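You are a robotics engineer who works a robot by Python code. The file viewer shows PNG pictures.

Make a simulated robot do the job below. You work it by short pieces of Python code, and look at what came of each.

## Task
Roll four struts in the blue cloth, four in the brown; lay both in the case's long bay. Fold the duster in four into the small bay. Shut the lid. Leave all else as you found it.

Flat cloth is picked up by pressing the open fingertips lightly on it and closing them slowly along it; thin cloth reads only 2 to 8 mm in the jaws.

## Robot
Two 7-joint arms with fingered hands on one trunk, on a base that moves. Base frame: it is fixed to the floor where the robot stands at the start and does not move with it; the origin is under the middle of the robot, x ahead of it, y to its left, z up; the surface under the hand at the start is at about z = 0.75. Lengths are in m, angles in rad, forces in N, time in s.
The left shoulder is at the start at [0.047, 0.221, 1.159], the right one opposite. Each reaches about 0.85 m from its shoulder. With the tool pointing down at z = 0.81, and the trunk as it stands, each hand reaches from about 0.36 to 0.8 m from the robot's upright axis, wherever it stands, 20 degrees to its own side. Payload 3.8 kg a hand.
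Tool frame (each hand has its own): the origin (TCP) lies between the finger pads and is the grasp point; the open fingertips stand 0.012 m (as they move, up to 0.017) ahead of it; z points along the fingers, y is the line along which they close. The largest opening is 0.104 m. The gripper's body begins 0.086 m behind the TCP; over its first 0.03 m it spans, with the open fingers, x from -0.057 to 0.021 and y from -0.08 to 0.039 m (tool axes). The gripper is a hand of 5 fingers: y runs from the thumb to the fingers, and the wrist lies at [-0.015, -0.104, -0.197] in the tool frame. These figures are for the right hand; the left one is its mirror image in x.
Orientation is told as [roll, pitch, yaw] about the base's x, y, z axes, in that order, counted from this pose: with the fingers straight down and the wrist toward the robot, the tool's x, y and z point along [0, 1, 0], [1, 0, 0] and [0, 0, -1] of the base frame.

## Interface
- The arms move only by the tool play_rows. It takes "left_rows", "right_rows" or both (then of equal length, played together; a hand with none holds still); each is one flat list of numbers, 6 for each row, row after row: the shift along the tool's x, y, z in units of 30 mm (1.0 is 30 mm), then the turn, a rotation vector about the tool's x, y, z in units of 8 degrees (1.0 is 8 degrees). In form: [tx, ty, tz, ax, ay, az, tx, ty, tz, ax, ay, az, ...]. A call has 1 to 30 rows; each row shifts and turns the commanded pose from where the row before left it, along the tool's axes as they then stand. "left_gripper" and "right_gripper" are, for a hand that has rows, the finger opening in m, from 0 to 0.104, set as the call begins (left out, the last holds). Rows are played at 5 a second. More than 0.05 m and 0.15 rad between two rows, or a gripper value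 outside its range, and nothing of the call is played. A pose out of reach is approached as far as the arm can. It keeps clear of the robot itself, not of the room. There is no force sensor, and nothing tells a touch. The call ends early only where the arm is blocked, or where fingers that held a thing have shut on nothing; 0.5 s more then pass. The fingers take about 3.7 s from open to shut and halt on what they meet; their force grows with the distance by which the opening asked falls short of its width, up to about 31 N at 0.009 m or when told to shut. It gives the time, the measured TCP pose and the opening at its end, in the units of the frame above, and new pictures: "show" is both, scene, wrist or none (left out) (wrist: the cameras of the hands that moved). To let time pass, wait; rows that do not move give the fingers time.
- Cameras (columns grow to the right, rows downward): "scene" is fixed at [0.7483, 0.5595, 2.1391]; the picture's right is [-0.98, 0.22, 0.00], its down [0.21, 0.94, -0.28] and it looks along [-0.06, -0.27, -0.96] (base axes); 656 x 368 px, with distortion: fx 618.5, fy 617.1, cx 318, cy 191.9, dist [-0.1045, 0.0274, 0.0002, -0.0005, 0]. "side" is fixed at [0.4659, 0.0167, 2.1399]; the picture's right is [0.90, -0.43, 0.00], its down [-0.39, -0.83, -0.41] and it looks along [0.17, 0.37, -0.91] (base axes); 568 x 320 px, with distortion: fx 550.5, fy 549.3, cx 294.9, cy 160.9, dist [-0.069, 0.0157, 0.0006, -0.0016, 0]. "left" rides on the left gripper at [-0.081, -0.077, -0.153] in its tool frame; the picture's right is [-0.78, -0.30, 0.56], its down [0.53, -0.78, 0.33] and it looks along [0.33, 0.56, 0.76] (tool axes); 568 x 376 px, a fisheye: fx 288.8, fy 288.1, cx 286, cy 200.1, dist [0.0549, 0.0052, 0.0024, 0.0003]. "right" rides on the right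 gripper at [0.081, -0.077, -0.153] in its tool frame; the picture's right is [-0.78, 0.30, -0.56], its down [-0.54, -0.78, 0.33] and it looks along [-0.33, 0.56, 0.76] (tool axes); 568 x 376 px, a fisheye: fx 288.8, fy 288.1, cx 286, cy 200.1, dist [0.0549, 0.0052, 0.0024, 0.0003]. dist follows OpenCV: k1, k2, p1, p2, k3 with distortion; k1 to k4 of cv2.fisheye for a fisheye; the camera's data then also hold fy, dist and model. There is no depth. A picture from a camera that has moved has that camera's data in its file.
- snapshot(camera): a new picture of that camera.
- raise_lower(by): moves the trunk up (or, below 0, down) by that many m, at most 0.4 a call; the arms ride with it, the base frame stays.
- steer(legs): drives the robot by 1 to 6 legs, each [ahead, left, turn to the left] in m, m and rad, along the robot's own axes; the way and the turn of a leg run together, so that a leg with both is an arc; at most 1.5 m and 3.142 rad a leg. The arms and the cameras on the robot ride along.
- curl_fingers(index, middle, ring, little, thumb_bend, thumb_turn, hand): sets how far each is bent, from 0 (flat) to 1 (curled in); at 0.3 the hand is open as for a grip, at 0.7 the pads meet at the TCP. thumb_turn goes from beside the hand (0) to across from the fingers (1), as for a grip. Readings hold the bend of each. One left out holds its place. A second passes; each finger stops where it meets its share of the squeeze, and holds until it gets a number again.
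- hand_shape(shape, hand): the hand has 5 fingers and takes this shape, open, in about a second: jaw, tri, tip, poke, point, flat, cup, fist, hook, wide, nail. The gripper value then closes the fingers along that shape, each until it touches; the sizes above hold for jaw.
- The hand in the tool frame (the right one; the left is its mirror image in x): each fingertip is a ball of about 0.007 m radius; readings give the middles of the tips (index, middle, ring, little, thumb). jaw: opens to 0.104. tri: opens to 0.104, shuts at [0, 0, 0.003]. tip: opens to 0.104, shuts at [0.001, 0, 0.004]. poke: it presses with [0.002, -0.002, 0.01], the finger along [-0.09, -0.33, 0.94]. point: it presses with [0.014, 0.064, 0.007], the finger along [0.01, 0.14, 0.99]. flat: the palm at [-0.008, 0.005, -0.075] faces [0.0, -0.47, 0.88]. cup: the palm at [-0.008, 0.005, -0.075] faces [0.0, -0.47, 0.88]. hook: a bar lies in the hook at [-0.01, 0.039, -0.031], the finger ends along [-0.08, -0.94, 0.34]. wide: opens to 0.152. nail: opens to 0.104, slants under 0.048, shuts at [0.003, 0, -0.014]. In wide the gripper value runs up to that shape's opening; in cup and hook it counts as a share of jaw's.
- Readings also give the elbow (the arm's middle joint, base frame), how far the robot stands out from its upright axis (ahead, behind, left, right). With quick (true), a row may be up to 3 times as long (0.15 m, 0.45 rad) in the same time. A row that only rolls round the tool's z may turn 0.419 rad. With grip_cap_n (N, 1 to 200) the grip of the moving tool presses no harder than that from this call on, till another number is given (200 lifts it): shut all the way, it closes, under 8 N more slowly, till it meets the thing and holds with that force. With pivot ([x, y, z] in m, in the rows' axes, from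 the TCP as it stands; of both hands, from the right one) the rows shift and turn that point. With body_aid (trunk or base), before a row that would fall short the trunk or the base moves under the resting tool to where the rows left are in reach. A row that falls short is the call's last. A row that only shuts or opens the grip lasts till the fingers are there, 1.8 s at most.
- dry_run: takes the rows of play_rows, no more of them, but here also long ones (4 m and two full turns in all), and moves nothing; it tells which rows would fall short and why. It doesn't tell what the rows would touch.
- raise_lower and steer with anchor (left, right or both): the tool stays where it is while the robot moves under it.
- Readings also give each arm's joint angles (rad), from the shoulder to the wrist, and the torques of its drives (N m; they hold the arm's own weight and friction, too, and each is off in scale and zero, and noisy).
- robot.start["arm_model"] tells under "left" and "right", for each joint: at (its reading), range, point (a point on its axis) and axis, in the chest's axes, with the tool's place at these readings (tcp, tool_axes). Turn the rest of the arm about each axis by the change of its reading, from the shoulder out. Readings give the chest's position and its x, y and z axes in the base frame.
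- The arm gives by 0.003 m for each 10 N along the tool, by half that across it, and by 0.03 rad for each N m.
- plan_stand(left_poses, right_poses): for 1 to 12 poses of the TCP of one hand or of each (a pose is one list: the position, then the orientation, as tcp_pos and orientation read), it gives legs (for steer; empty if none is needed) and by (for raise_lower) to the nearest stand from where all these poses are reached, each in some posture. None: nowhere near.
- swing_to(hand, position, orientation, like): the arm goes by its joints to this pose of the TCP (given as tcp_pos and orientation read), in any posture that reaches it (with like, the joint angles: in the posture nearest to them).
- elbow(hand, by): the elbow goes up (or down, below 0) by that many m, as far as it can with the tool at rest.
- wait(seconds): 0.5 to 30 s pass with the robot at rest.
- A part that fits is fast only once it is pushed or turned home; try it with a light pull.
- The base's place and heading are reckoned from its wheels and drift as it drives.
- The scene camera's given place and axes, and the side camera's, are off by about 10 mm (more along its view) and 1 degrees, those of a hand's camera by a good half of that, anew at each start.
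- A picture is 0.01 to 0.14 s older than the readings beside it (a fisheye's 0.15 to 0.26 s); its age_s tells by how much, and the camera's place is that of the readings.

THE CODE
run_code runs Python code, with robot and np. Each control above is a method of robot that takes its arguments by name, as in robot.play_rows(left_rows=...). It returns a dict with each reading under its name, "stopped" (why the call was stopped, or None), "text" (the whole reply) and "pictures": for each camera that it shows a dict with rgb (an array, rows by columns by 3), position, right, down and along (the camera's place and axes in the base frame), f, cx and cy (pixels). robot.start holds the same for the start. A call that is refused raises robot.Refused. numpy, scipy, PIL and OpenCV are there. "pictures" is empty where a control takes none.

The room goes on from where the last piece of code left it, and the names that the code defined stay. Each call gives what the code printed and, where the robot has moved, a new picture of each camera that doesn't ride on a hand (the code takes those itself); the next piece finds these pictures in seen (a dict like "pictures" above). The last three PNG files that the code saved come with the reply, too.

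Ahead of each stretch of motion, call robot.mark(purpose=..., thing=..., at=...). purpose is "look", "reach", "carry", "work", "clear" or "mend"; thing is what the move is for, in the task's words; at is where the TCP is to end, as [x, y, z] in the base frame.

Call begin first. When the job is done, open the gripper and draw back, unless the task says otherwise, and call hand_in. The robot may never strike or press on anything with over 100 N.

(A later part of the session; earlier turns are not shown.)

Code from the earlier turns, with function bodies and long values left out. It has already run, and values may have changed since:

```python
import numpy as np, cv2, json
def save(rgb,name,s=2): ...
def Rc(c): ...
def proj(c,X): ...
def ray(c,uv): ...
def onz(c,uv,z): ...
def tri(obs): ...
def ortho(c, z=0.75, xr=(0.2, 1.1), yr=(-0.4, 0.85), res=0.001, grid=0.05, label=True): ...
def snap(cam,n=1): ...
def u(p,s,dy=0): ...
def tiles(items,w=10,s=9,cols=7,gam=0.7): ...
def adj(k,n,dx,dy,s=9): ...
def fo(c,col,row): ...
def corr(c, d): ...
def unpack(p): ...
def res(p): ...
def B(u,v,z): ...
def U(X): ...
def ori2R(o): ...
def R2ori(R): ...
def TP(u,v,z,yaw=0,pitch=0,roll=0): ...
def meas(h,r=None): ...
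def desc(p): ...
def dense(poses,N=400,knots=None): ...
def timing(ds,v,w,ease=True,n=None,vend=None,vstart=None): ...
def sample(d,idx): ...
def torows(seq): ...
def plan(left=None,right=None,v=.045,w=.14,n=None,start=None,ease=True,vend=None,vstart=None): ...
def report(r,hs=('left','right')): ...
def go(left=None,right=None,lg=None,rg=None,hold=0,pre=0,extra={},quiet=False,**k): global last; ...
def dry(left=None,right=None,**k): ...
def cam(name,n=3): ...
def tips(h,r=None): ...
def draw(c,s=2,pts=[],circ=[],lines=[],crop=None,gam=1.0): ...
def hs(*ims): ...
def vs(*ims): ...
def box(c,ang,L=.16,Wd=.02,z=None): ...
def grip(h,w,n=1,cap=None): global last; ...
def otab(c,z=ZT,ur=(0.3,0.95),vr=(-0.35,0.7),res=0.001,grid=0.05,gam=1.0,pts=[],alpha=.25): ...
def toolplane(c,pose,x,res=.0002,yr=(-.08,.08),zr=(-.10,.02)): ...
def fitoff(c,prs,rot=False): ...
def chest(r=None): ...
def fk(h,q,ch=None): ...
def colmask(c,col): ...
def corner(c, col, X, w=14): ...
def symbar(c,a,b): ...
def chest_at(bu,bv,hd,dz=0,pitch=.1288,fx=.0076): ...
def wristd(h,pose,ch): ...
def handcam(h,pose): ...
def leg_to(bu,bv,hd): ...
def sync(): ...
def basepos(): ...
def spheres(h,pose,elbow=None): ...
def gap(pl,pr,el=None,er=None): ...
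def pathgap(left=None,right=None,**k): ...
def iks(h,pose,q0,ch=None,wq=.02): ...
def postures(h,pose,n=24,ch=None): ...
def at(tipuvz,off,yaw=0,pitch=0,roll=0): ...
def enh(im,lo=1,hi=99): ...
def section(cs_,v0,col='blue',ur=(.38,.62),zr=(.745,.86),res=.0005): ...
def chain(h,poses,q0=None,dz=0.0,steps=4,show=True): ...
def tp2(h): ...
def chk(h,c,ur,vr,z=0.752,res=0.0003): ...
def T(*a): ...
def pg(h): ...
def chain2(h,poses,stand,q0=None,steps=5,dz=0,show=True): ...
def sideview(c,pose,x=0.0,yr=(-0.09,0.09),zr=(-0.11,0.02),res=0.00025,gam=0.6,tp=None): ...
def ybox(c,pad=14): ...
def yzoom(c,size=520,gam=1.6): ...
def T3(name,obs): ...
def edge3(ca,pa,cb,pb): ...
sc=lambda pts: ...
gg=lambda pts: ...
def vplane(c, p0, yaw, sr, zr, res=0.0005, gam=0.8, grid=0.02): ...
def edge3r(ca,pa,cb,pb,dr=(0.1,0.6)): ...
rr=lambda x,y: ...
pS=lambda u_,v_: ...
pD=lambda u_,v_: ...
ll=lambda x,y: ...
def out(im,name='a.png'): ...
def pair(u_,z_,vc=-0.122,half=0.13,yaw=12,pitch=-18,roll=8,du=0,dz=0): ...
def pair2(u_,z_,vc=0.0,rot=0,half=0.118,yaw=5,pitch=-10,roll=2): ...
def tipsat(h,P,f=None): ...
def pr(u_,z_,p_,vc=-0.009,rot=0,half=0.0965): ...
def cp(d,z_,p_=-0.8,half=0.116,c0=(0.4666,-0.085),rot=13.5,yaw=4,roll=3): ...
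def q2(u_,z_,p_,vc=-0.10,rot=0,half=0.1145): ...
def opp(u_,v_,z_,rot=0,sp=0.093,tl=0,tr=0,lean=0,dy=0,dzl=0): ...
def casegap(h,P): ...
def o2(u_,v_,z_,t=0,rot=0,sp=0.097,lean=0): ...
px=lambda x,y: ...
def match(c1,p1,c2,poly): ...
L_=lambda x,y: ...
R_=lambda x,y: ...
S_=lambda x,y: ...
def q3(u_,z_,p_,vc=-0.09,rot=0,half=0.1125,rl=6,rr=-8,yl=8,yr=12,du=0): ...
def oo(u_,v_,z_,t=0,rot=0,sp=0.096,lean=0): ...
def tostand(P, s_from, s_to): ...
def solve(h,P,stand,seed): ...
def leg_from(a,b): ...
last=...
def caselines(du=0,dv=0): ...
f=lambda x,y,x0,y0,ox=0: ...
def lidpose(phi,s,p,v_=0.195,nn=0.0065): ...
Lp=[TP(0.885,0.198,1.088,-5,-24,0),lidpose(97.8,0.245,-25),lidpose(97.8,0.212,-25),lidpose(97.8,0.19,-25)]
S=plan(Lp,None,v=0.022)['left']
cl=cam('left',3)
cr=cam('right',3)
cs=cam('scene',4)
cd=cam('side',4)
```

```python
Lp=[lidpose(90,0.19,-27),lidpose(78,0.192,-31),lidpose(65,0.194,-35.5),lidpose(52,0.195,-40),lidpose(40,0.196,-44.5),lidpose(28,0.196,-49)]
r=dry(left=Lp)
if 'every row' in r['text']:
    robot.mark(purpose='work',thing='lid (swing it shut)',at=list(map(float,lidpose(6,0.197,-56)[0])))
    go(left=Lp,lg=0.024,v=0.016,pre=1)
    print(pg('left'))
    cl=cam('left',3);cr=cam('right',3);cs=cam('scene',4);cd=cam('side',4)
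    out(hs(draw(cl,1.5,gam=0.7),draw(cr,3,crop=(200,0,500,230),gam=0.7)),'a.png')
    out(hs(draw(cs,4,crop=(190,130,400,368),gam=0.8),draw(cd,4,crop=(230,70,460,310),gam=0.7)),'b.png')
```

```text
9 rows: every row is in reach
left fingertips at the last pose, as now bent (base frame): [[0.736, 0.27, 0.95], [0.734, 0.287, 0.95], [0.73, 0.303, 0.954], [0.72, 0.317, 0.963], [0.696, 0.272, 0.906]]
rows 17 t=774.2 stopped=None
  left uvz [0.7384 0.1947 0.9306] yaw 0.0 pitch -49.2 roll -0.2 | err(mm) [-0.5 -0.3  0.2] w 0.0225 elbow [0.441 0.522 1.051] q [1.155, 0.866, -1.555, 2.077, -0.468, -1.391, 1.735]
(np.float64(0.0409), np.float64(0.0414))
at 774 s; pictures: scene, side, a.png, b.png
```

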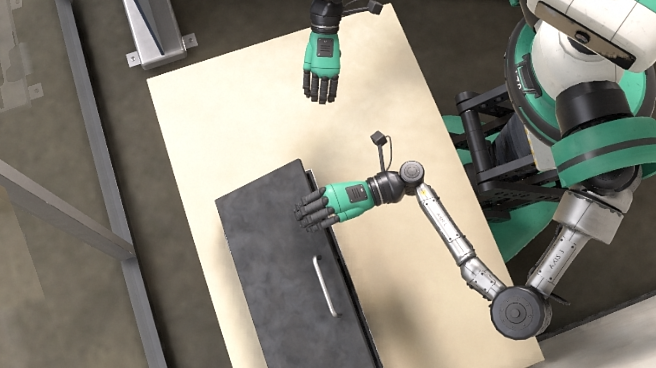

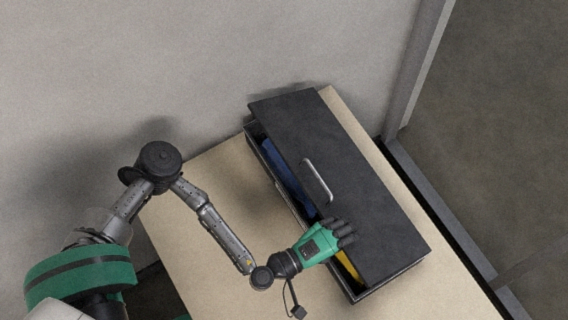

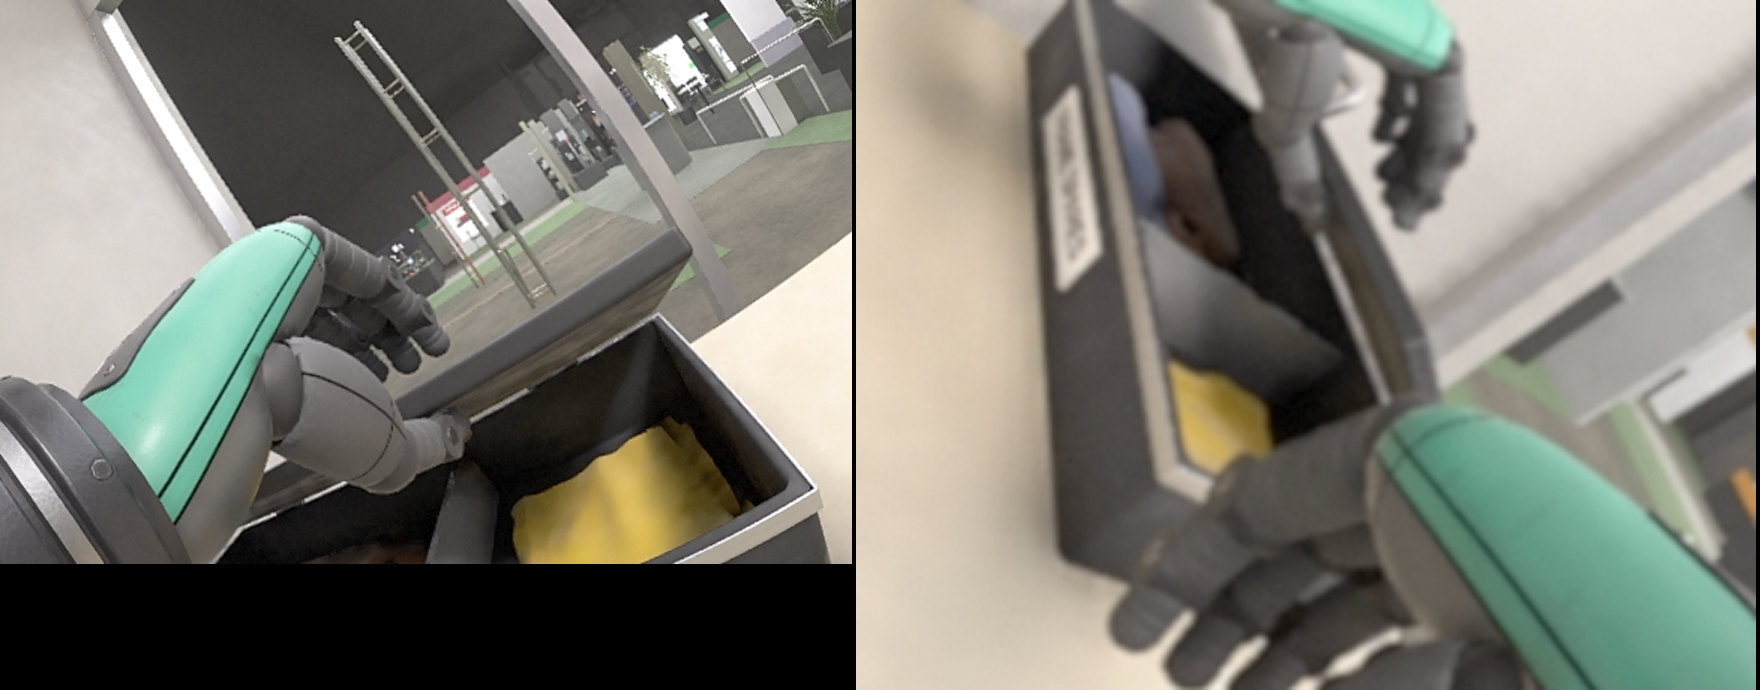

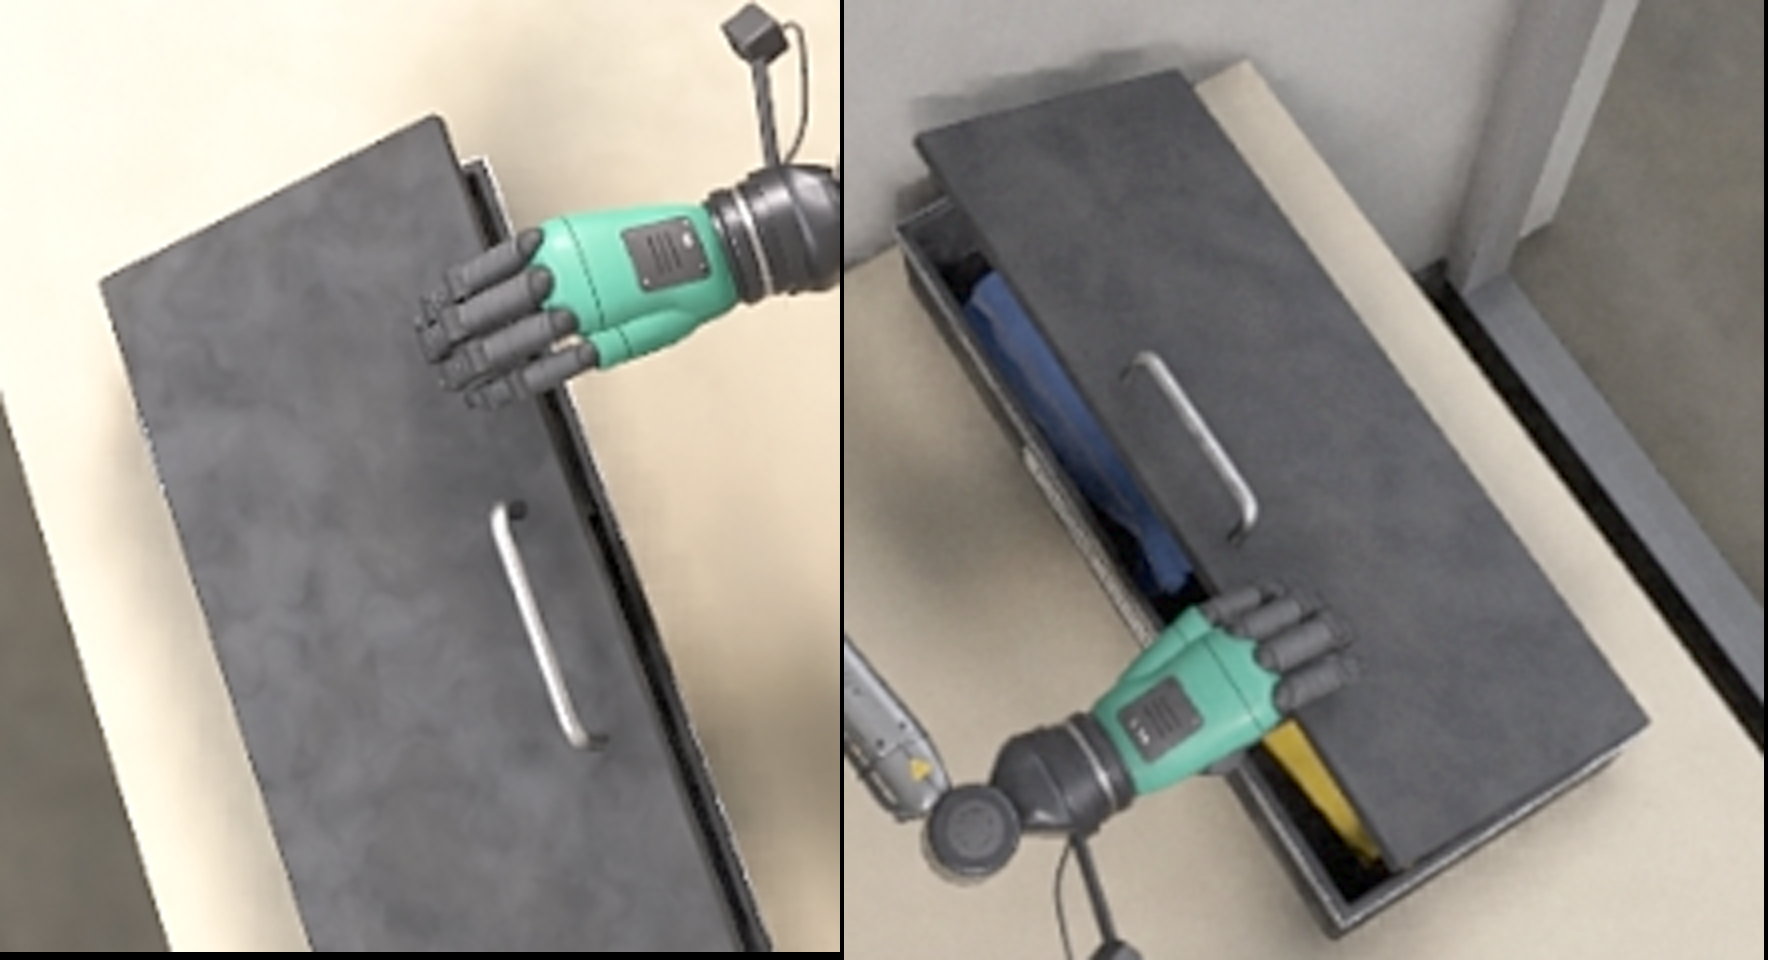

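```python
out(hs(draw(cl,6,crop=(420,140,568,370),gam=0.7),draw(cr,6,crop=(260,40,420,200),gam=0.7,circ=list(tips('left')))),'a.png')
T3('rim corner',[(cl,(817/1.5,489/1.5)),(cr,(200+(1157-856)/3,482/3))])
T3('lid corner (under)',[(cl,(690/1.5,256/1.5)),(cr,(200+(1408-856)/3,345/3))])
print(tipsat('left',meas('left')))
```

```text
rim corner [0.686  0.0802 0.8272] [[2.5 6.1]
 [3.  0. ]]
lid corner (under) [0.7082 0.0843 0.9302] [[-3.3 -5. ]
 [-2.4  1. ]]
[[0.7536 0.1891 0.9426]
 [0.7543 0.2054 0.9427]
 [0.7517 0.2225 0.9458]
 [0.7437 0.2384 0.9552]
 [0.7264 0.1948 0.9121]]
at 774 s; pictures: a.png
```

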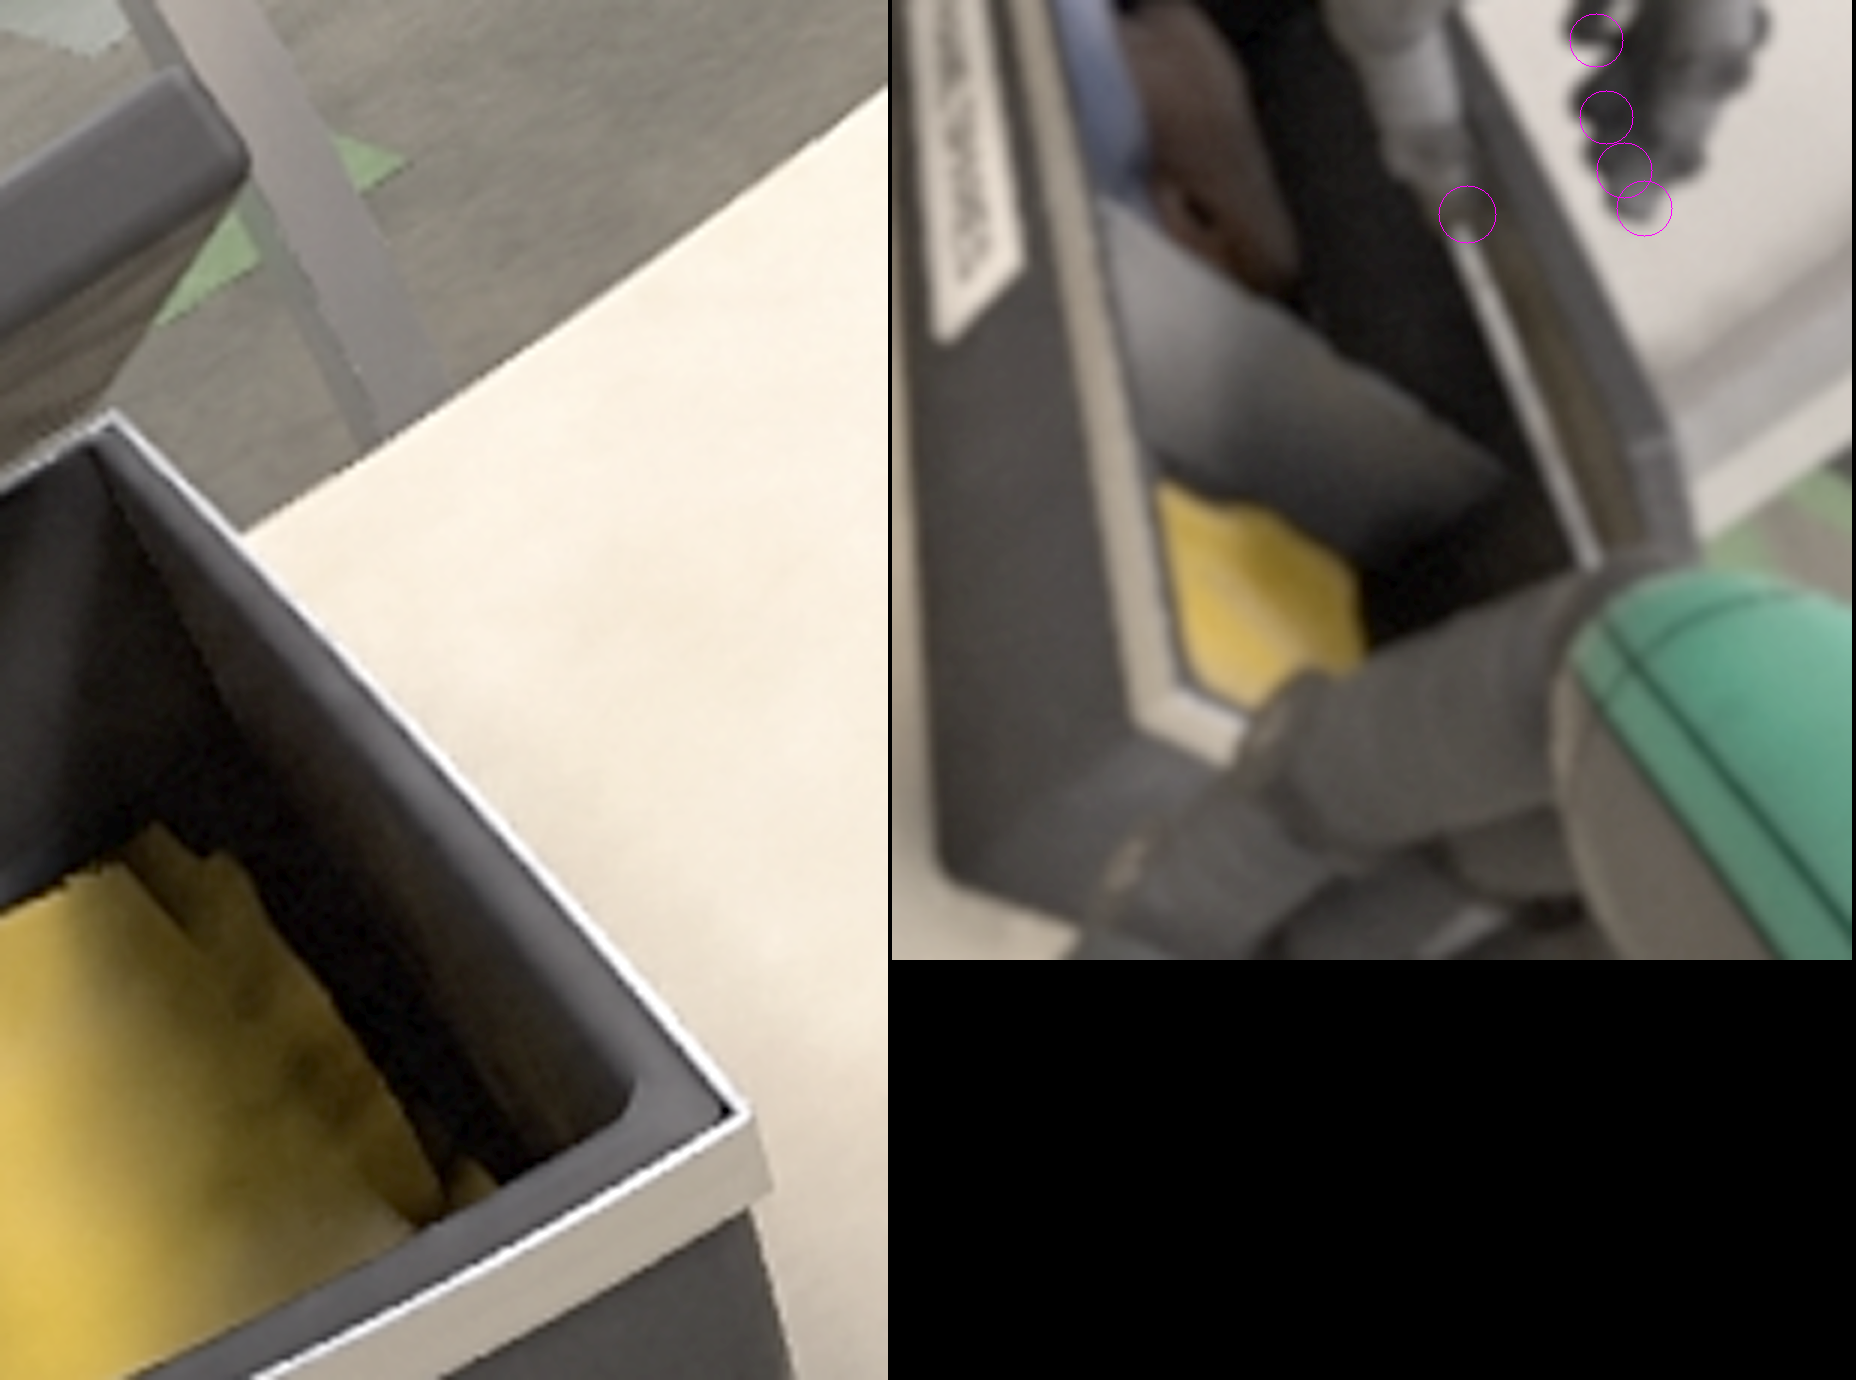

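```python
T3('rim corner top',[(cl,(544.6,324.6)),(cr,(307.6,154.8))])
T3('lid corner (under)',[(cl,(460.8,167.6)),(cr,(383.0,114.6))])
th=np.array(last['left_fingertips'][4]);print(th)
def thumbpose(u_,z_,p,v_=0.195):
    P=TP(u_,v_,z_,0,p,0); return (P[0]-P[1]@np.array([0,th[1],th[2]]),P[1])
for a in [(0.712,0.88,-53),(0.703,0.855,-56),(0.699,0.843,-57)]:
    P=thumbpose(*a); print(desc(P),casegap('left',P),U(spheres('left',P)[0][10]),U(spheres('left',P)[0][12]))
```

```text
rim corner top [0.6833 0.0812 0.8375] [[-0.1 -0.5]
 [-0.2 -0.1]]
lid corner (under) [0.7063 0.0836 0.9309] [[-2.3 -3.4]
 [-1.6  0.7]]
[ 0.0001 -0.0219  0.003 ]
uvz [0.7228 0.195  0.8993] yaw 0.0 pitch -53.0 roll 0.0 {'front': (0.05, 4), 'right': (0.102, 4), 'back': (0.172, 0), 'div': (0.096, 1), 'floor': (0.116, 4), 'lid': (0.166, 1)} [0.5026 0.21   0.9344] [0.5543 0.114  0.9299]
uvz [0.7128 0.195  0.8748] yaw 0.0 pitch -56.0 roll 0.0 {'front': (0.028, 4), 'right': (0.091, 4), 'back': (0.174, 0), 'div': (0.078, 1), 'floor': (0.091, 4), 'lid': (0.177, 1)} [0.491  0.21   0.8984] [0.5429 0.114  0.8966]
uvz [0.7084 0.195  0.863 ] yaw -0.0 pitch -57.0 roll 0.0 {'front': (0.021, 4), 'right': (0.088, 4), 'back': (0.177, 0), 'div': (0.07, 3), 'floor': (0.08, 4), 'lid': (0.181, 1)} [0.4863 0.21   0.8827] [0.5382 0.114  0.8818]
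at 774 s; pictures: none, as the robot has not moved
```

```python
Lp=[thumbpose(0.712,0.884,-53),thumbpose(0.703,0.862,-56),thumbpose(0.698,0.849,-57)]
r=dry(left=Lp)
if 'every row' in r['text']:
    robot.mark(purpose='work',thing='lid (lower it onto the rim)',at=list(map(float,Lp[-1][0])))
    go(left=Lp,v=0.011)
    print(tipsat('left',meas('left'))[4])
    cl=cam('left',3);cr=cam('right',3)
    out(hs(draw(cl,3,crop=(200,150,568,376),gam=0.6),draw(cr,6,crop=(230,20,360,190),gam=0.7,circ=list(tips('left')))),'a.png')
```

```text
4 rows: every row is in reach
left fingertips at the last pose, as now bent (base frame): [[0.696, 0.266, 0.883], [0.694, 0.283, 0.883], [0.69, 0.299, 0.886], [0.679, 0.313, 0.894], [0.673, 0.269, 0.85]]
rows 7 t=776.0 stopped=None
  left uvz [0.7076 0.1947 0.8686] yaw 0.1 pitch -57.2 roll -0.3 | err(mm) [ 0.1 -0.3 -0.4] w 0.0234 elbow [0.43  0.509 1.016] q [1.014, 0.798, -1.686, 1.955, -0.813, -1.491, 1.923]
[0.6989 0.1947 0.8499]
at 776 s; pictures: scene, side, a.png
```

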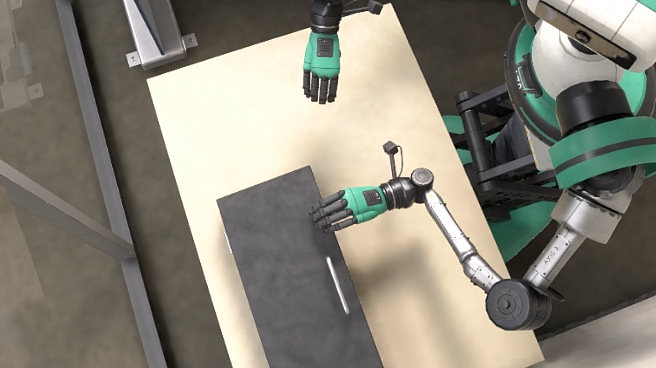

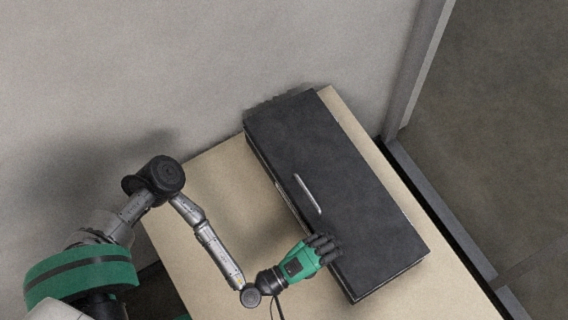

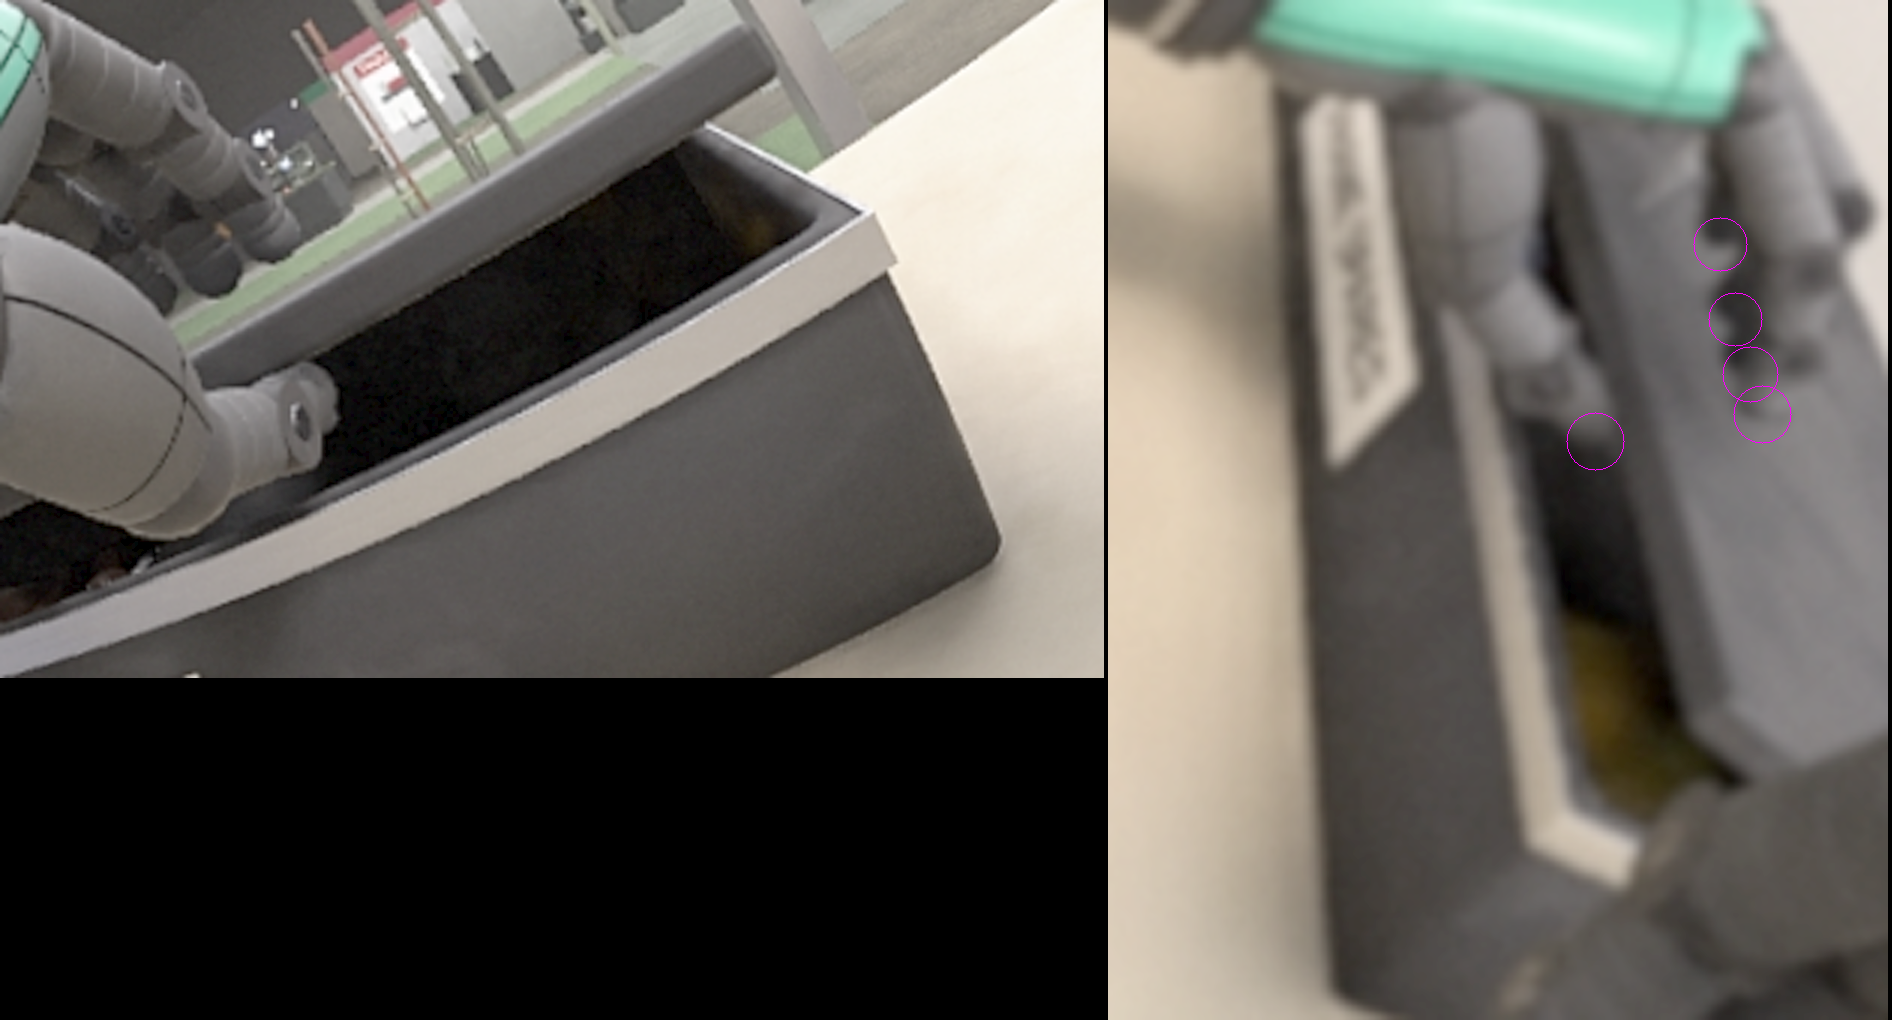

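```python
Lp=[thumbpose(0.694,0.8425,-57),thumbpose(0.688,0.8385,-57),thumbpose(0.682,0.8345,-57),thumbpose(0.675,0.832,-57),thumbpose(0.665,0.832,-57)]
r=dry(left=Lp)
if 'every row' in r['text']:
    robot.mark(purpose='work',thing='lid (let it settle on the rim)',at=list(map(float,Lp[-1][0])))
    go(left=Lp,n=9)
    print(tipsat('left',meas('left'))[4])
    cl=cam('left',3);cr=cam('right',3)
    out(hs(draw(cl,3,crop=(200,100,568,376),gam=0.6),draw(cr,5,crop=(230,0,380,200),gam=0.7,circ=list(tips('left')))),'a.png')
```

```text
3 rows: every row is in reach
left fingertips at the last pose, as now bent (base frame): [[0.663, 0.262, 0.866], [0.662, 0.279, 0.866], [0.657, 0.296, 0.869], [0.646, 0.31, 0.878], [0.641, 0.266, 0.834]]
rows 9 t=778.2 stopped=None
  left uvz [0.6736 0.195  0.8525] yaw 0.1 pitch -57.1 roll -0.3 | err(mm) [-0.8 -0.   0.5] w 0.0219 elbow [0.419 0.511 1.004] q [0.948, 0.798, -1.712, 1.993, -0.881, -1.555, 1.923]
[0.6648 0.1949 0.8339]
at 778 s; pictures: scene, side, a.png
```

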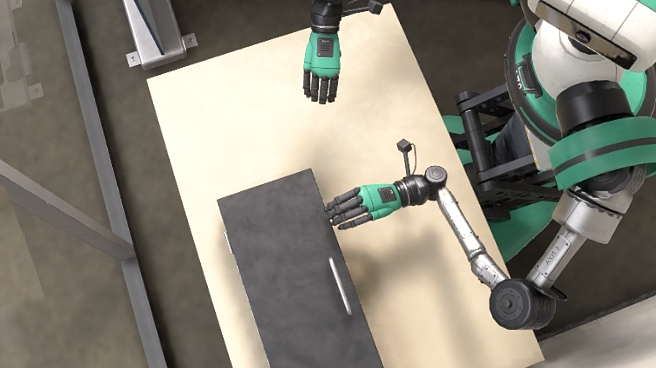

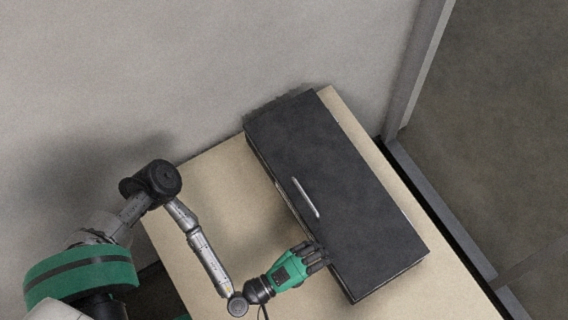

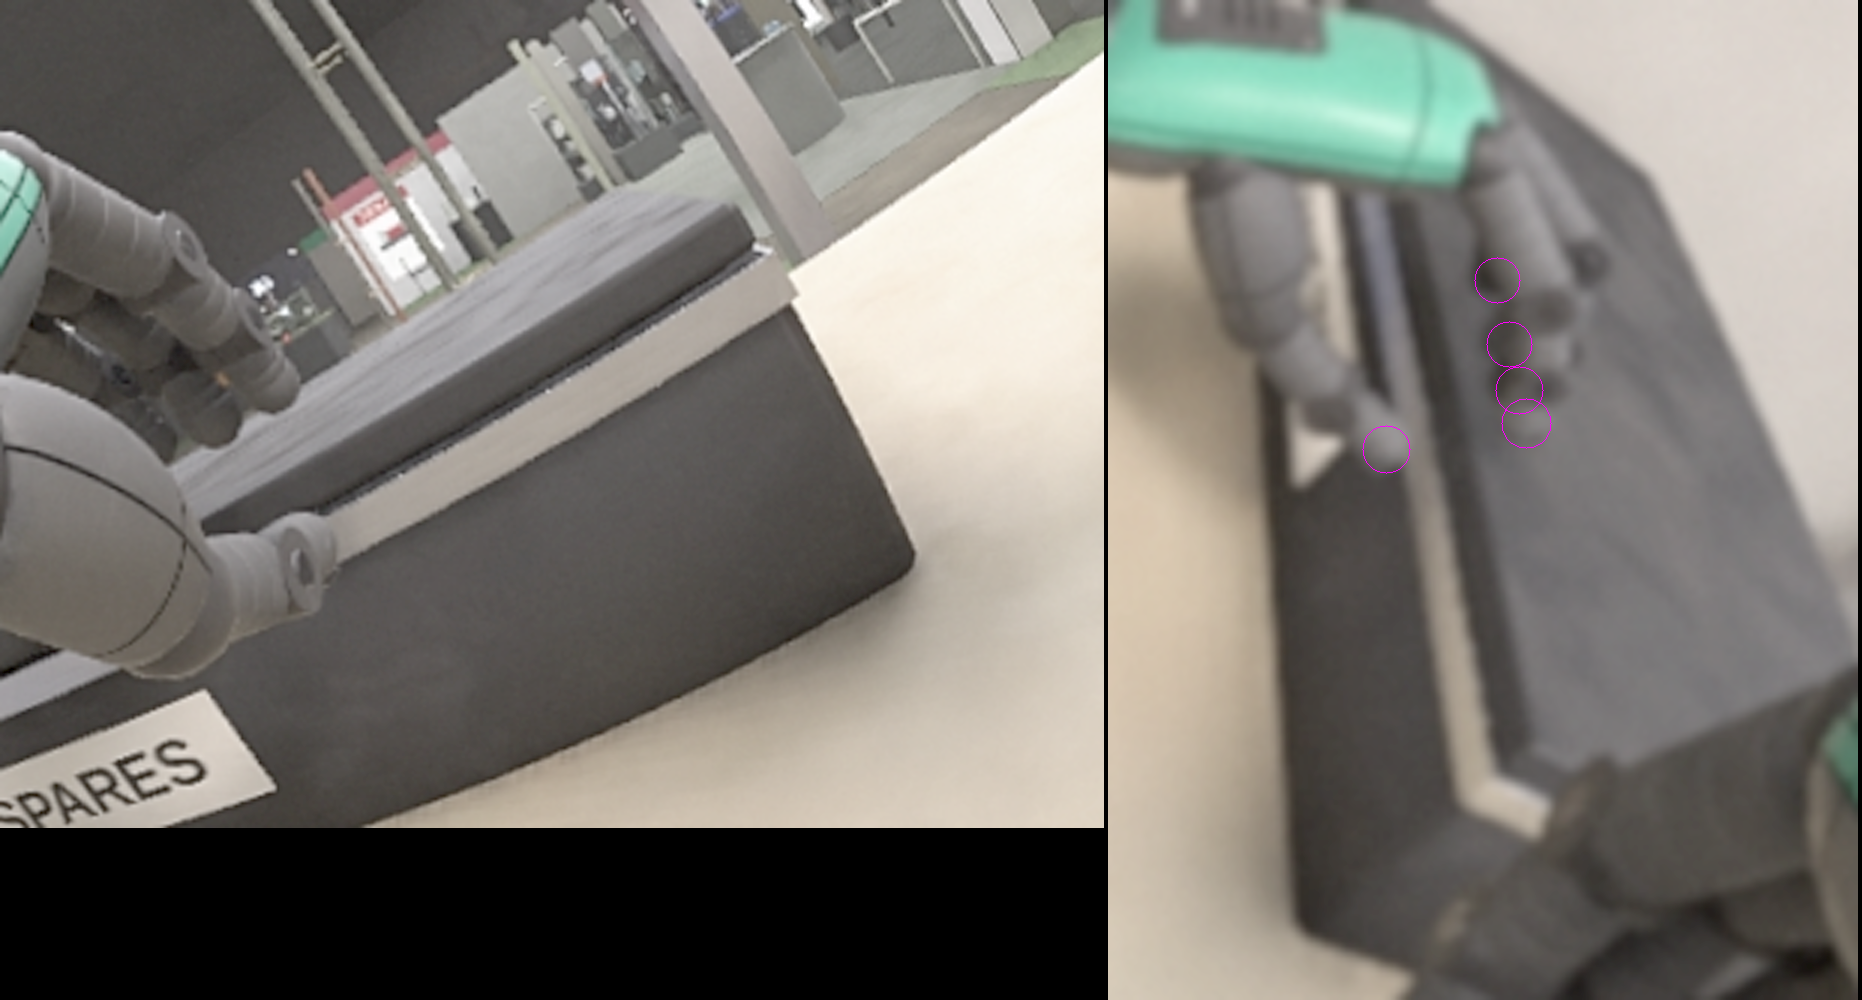

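```python
cl=cam('left',6);cr=cam('right',6);cs=cam('scene',6);cd=cam('side',6)
out(hs(draw(cl,12,crop=(385,145,475,215),gam=0.6),draw(cr,10,crop=(290,120,370,190),gam=0.7)),'a.png')
T3('lid top front corner',[(cl,(200+737/3,100+207/3)),(cr,(230+(1533-1108)/5,738/5))])
T3('trim corner',[(cl,(200+772/3,100+252/3)),(cr,(230+(1492-1108)/5,775/5))])
# elevation of the lid's right top edge seen by the left camera
for uu,zz in [(0.688,0.832),(0.688,0.845),(0.908,0.845)]: print(uu,zz,proj(cl,B(uu,0.087,zz)).round(1))
out(hs(draw(cs,4,crop=(190,140,420,368),gam=0.8),draw(cd,4,crop=(220,70,460,320),gam=0.7)),'b.png')
```

```text
lid top front corner [0.6855 0.0845 0.8458] [[-4.3 -2.5]
 [-1.8  1.9]]
trim corner [0.6846 0.0826 0.8331] [[-2.8 -1.6]
 [-1.2  1.2]]
0.688 0.832 [448.3 187.1]
0.688 0.845 [437.8 169.6]
0.908 0.845 [404.9 163.1]
at 778 s; pictures: a.png, b.png
```

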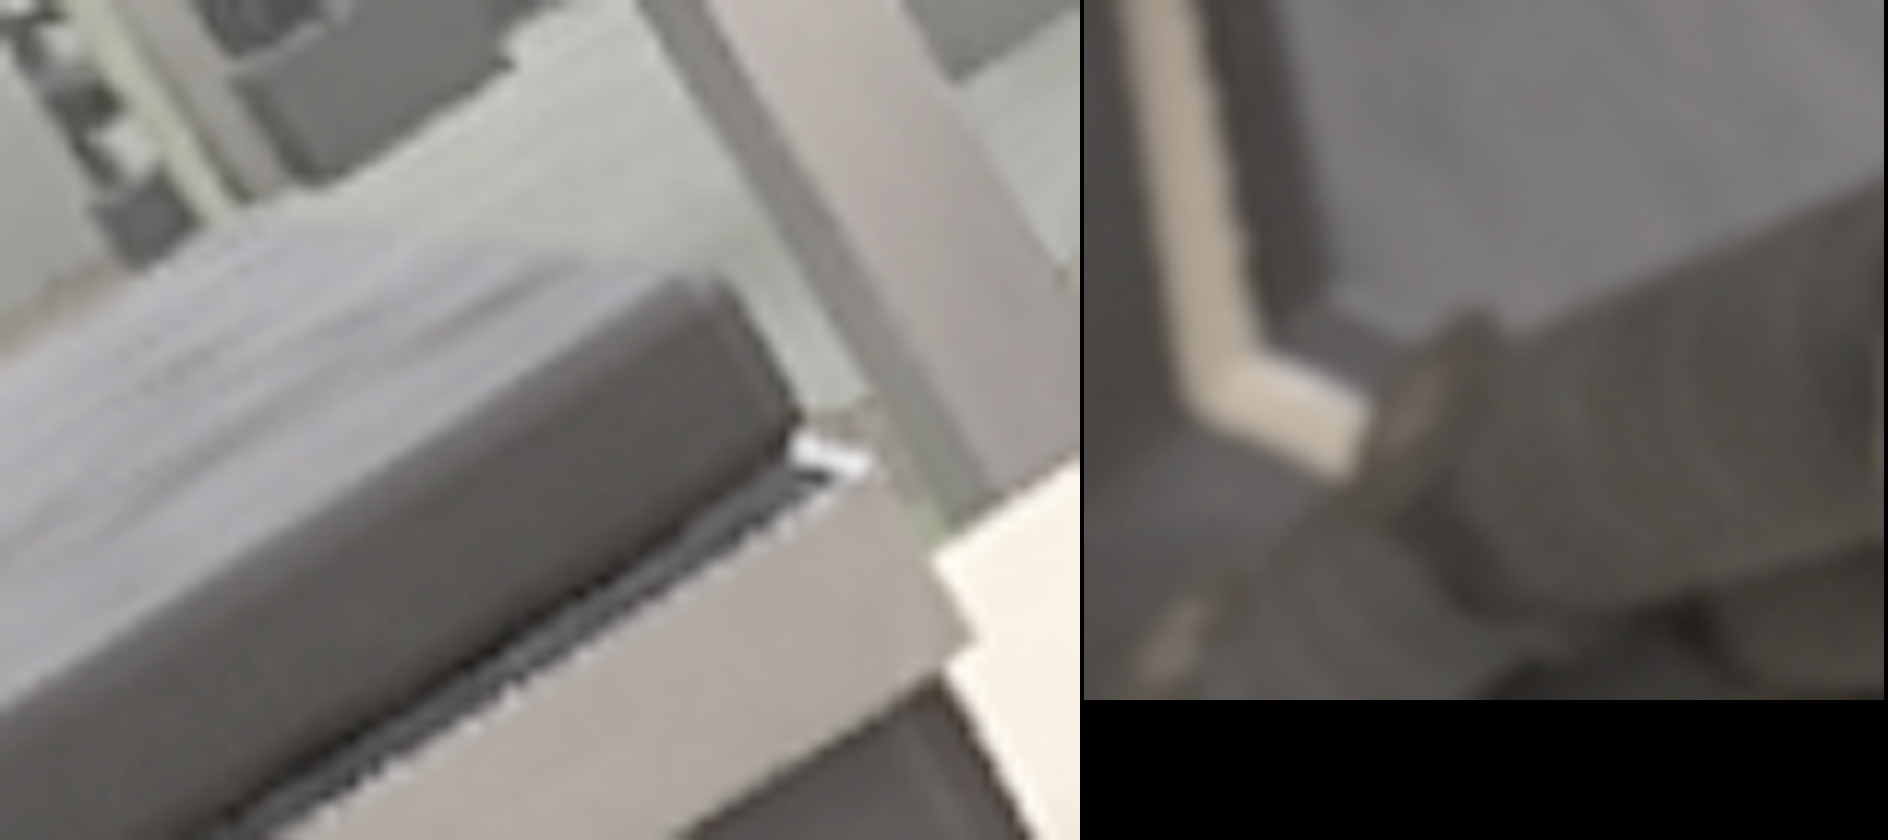

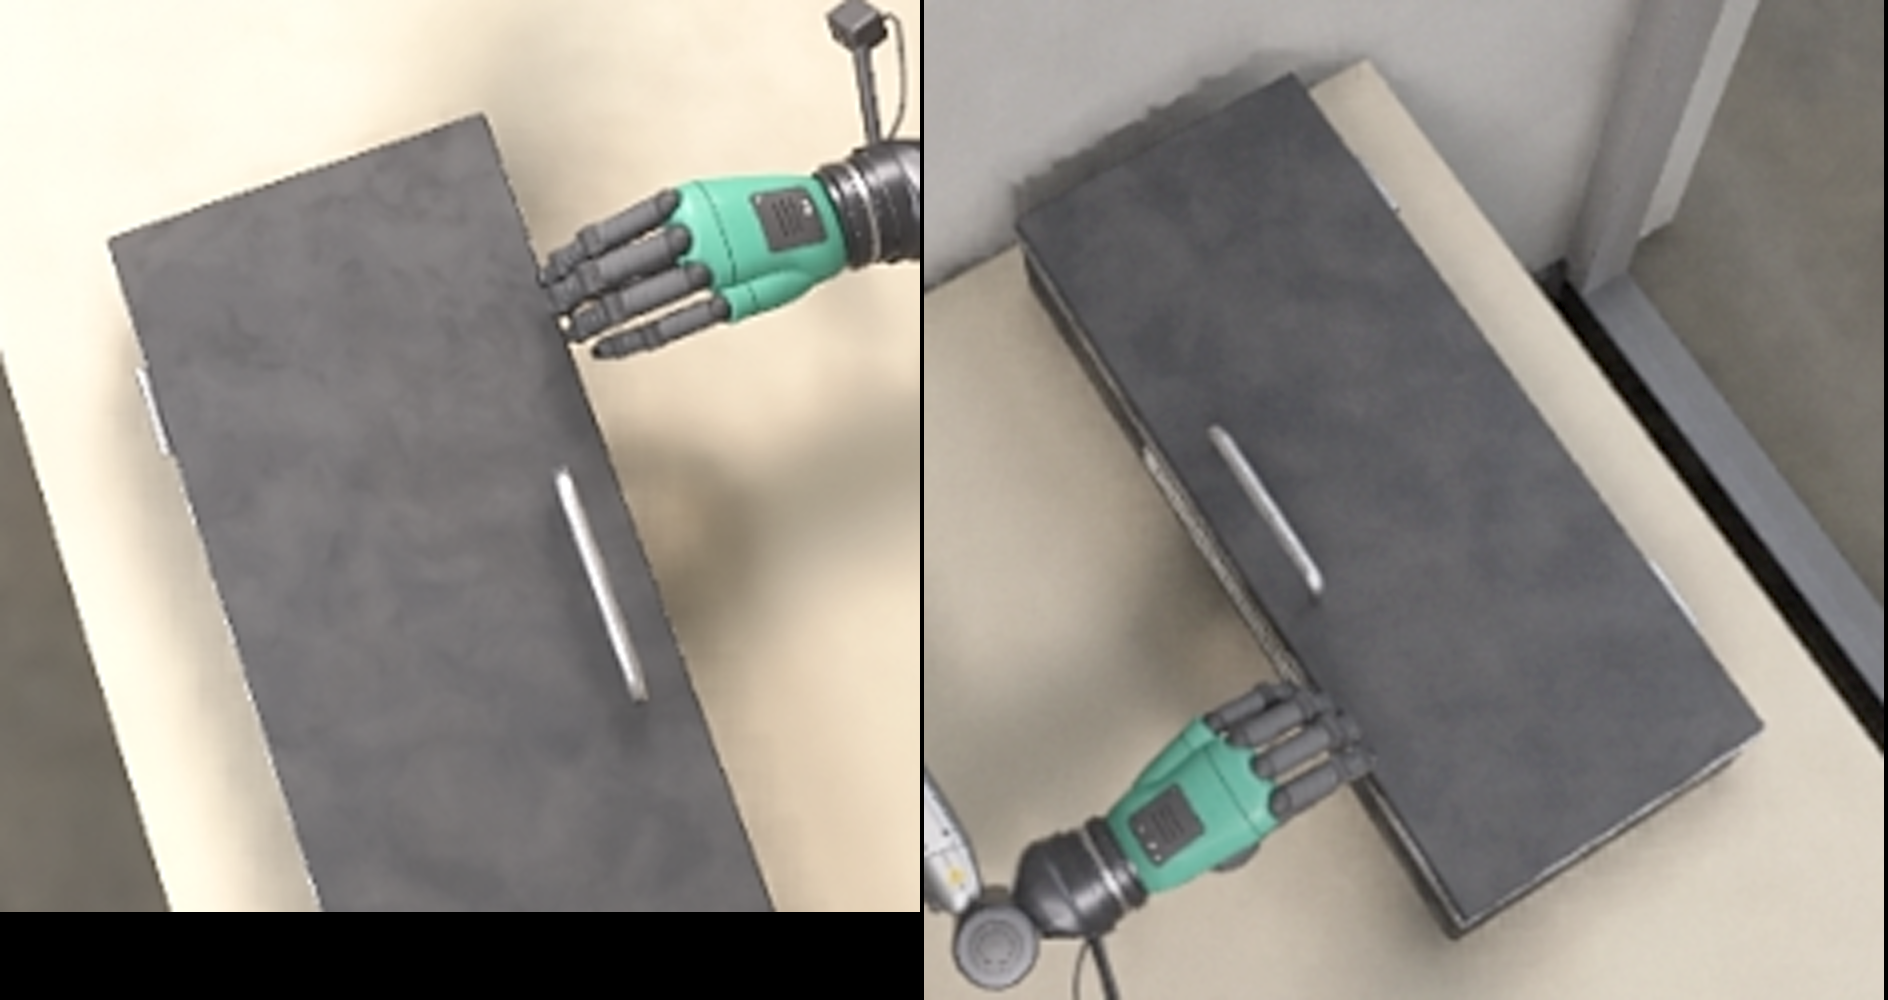

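```python
Lp=[TP(0.635,0.19,0.875,0,-52,0),TP(0.58,0.17,0.93,-5,-35,0)]
chain('left',Lp); print(pathgap(left=Lp))
r=dry(left=Lp)
if 'every row' in r['text']:
    robot.mark(purpose='clear',thing='lid',at=list(map(float,Lp[-1][0])))
    go(left=Lp,lg=0.07,v=0.02,w=0.08,hold=1)
    cl=cam('left',3);cr=cam('right',3);cs=cam('scene',4);cd=cam('side',4)
    out(hs(draw(cl,1.5,gam=0.7),draw(cr,1.5,gam=0.7)),'a.png')
    out(hs(draw(cs,1.5,lines=caselines()),draw(cd,1.5,lines=caselines(),gam=0.8)),'b.png')
```

```text
l [0.635 0.19  0.875] err 0.0000 [ 0.95  0.84 -1.7   2.19 -0.8  -1.63  1.8 ] elb [0.415 0.52  1.009] wr [0.415 0.205 0.914]
l [0.58 0.17 0.93] err 0.0391 [ 1.04  0.85 -1.56  2.5  -0.35 -1.73  1.55] elb [0.429 0.521 1.029] wr [0.383 0.194 1.029]
((0.158, (12, 2)), 0)
6 rows: left hand would fall short: row 6 (row 6: joint 4 at its end (1 is at the shoulder); short by 0.005 m and 0.017 rad; the last pose is in reach with the trunk moved by 0.05 m; with body_aid the robot looks for a place from which the rows are in reach)
left fingertips at the last pose, as now bent (base frame): [[0.576, 0.226, 0.938], [0.575, 0.243, 0.938], [0.574, 0.26, 0.942], [0.568, 0.275, 0.953], [0.543, 0.231, 0.916]]
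at 778 s; pictures: scene, side
```

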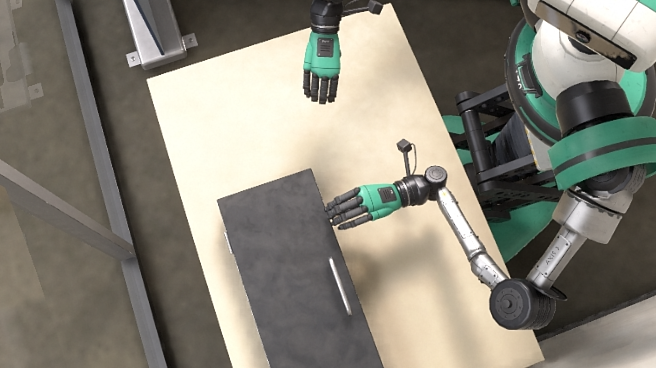

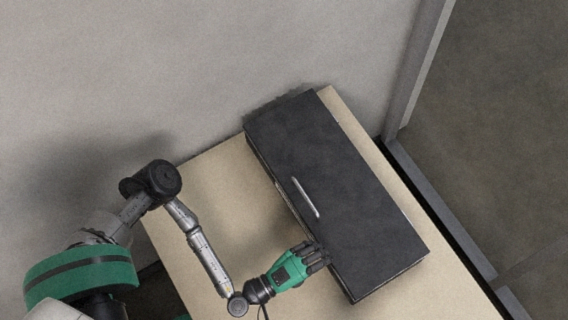

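```python
Lp=[TP(0.64,0.185,0.865,0,-48,0),TP(0.59,0.155,0.895,-5,-18,0)]
chain('left',Lp); print(pathgap(left=Lp))
r=dry(left=Lp)
if 'every row' in r['text']:
    robot.mark(purpose='clear',thing='lid',at=list(map(float,Lp[-1][0])))
    go(left=Lp,lg=0.07,v=0.02,w=0.1,hold=1)
    cl=cam('left',3);cr=cam('right',3);cs=cam('scene',4);cd=cam('side',4)
    out(hs(draw(cl,1.5,gam=0.7),draw(cr,1.5,gam=0.7)),'a.png')
    out(hs(draw(cs,1.5,lines=caselines()),draw(cd,1.5,lines=caselines(),gam=0.8)),'b.png')
```

```text
l [0.64  0.185 0.865] err 0.0000 [ 0.95  0.82 -1.68  2.17 -0.71 -1.6   1.79] elb [0.418 0.517 1.009] wr [0.424 0.2   0.919]
l [0.59  0.155 0.895] err 0.0002 [ 1.07  0.82 -1.42  2.4   0.09 -1.64  1.5 ] elb [0.439 0.513 1.035] wr [0.432 0.184 1.05 ]
((0.158, (12, 2)), 0)
6 rows: every row is in reach
left fingertips at the last pose, as now bent (base frame): [[0.589, 0.212, 0.897], [0.588, 0.229, 0.897], [0.588, 0.246, 0.902], [0.586, 0.261, 0.914], [0.551, 0.217, 0.886]]
rows 9 t=780.4 stopped=None
  left uvz [0.5894 0.1548 0.8961] yaw -5.1 pitch -18.2 roll 0.1 | err(mm) [-0.6 -0.2  1.1] w 0.0732 elbow [0.439 0.513 1.033] q [1.065, 0.819, -1.41, 2.407, 0.087, -1.642, 1.496]
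at 780 s; pictures: scene, side, a.png, b.png
```

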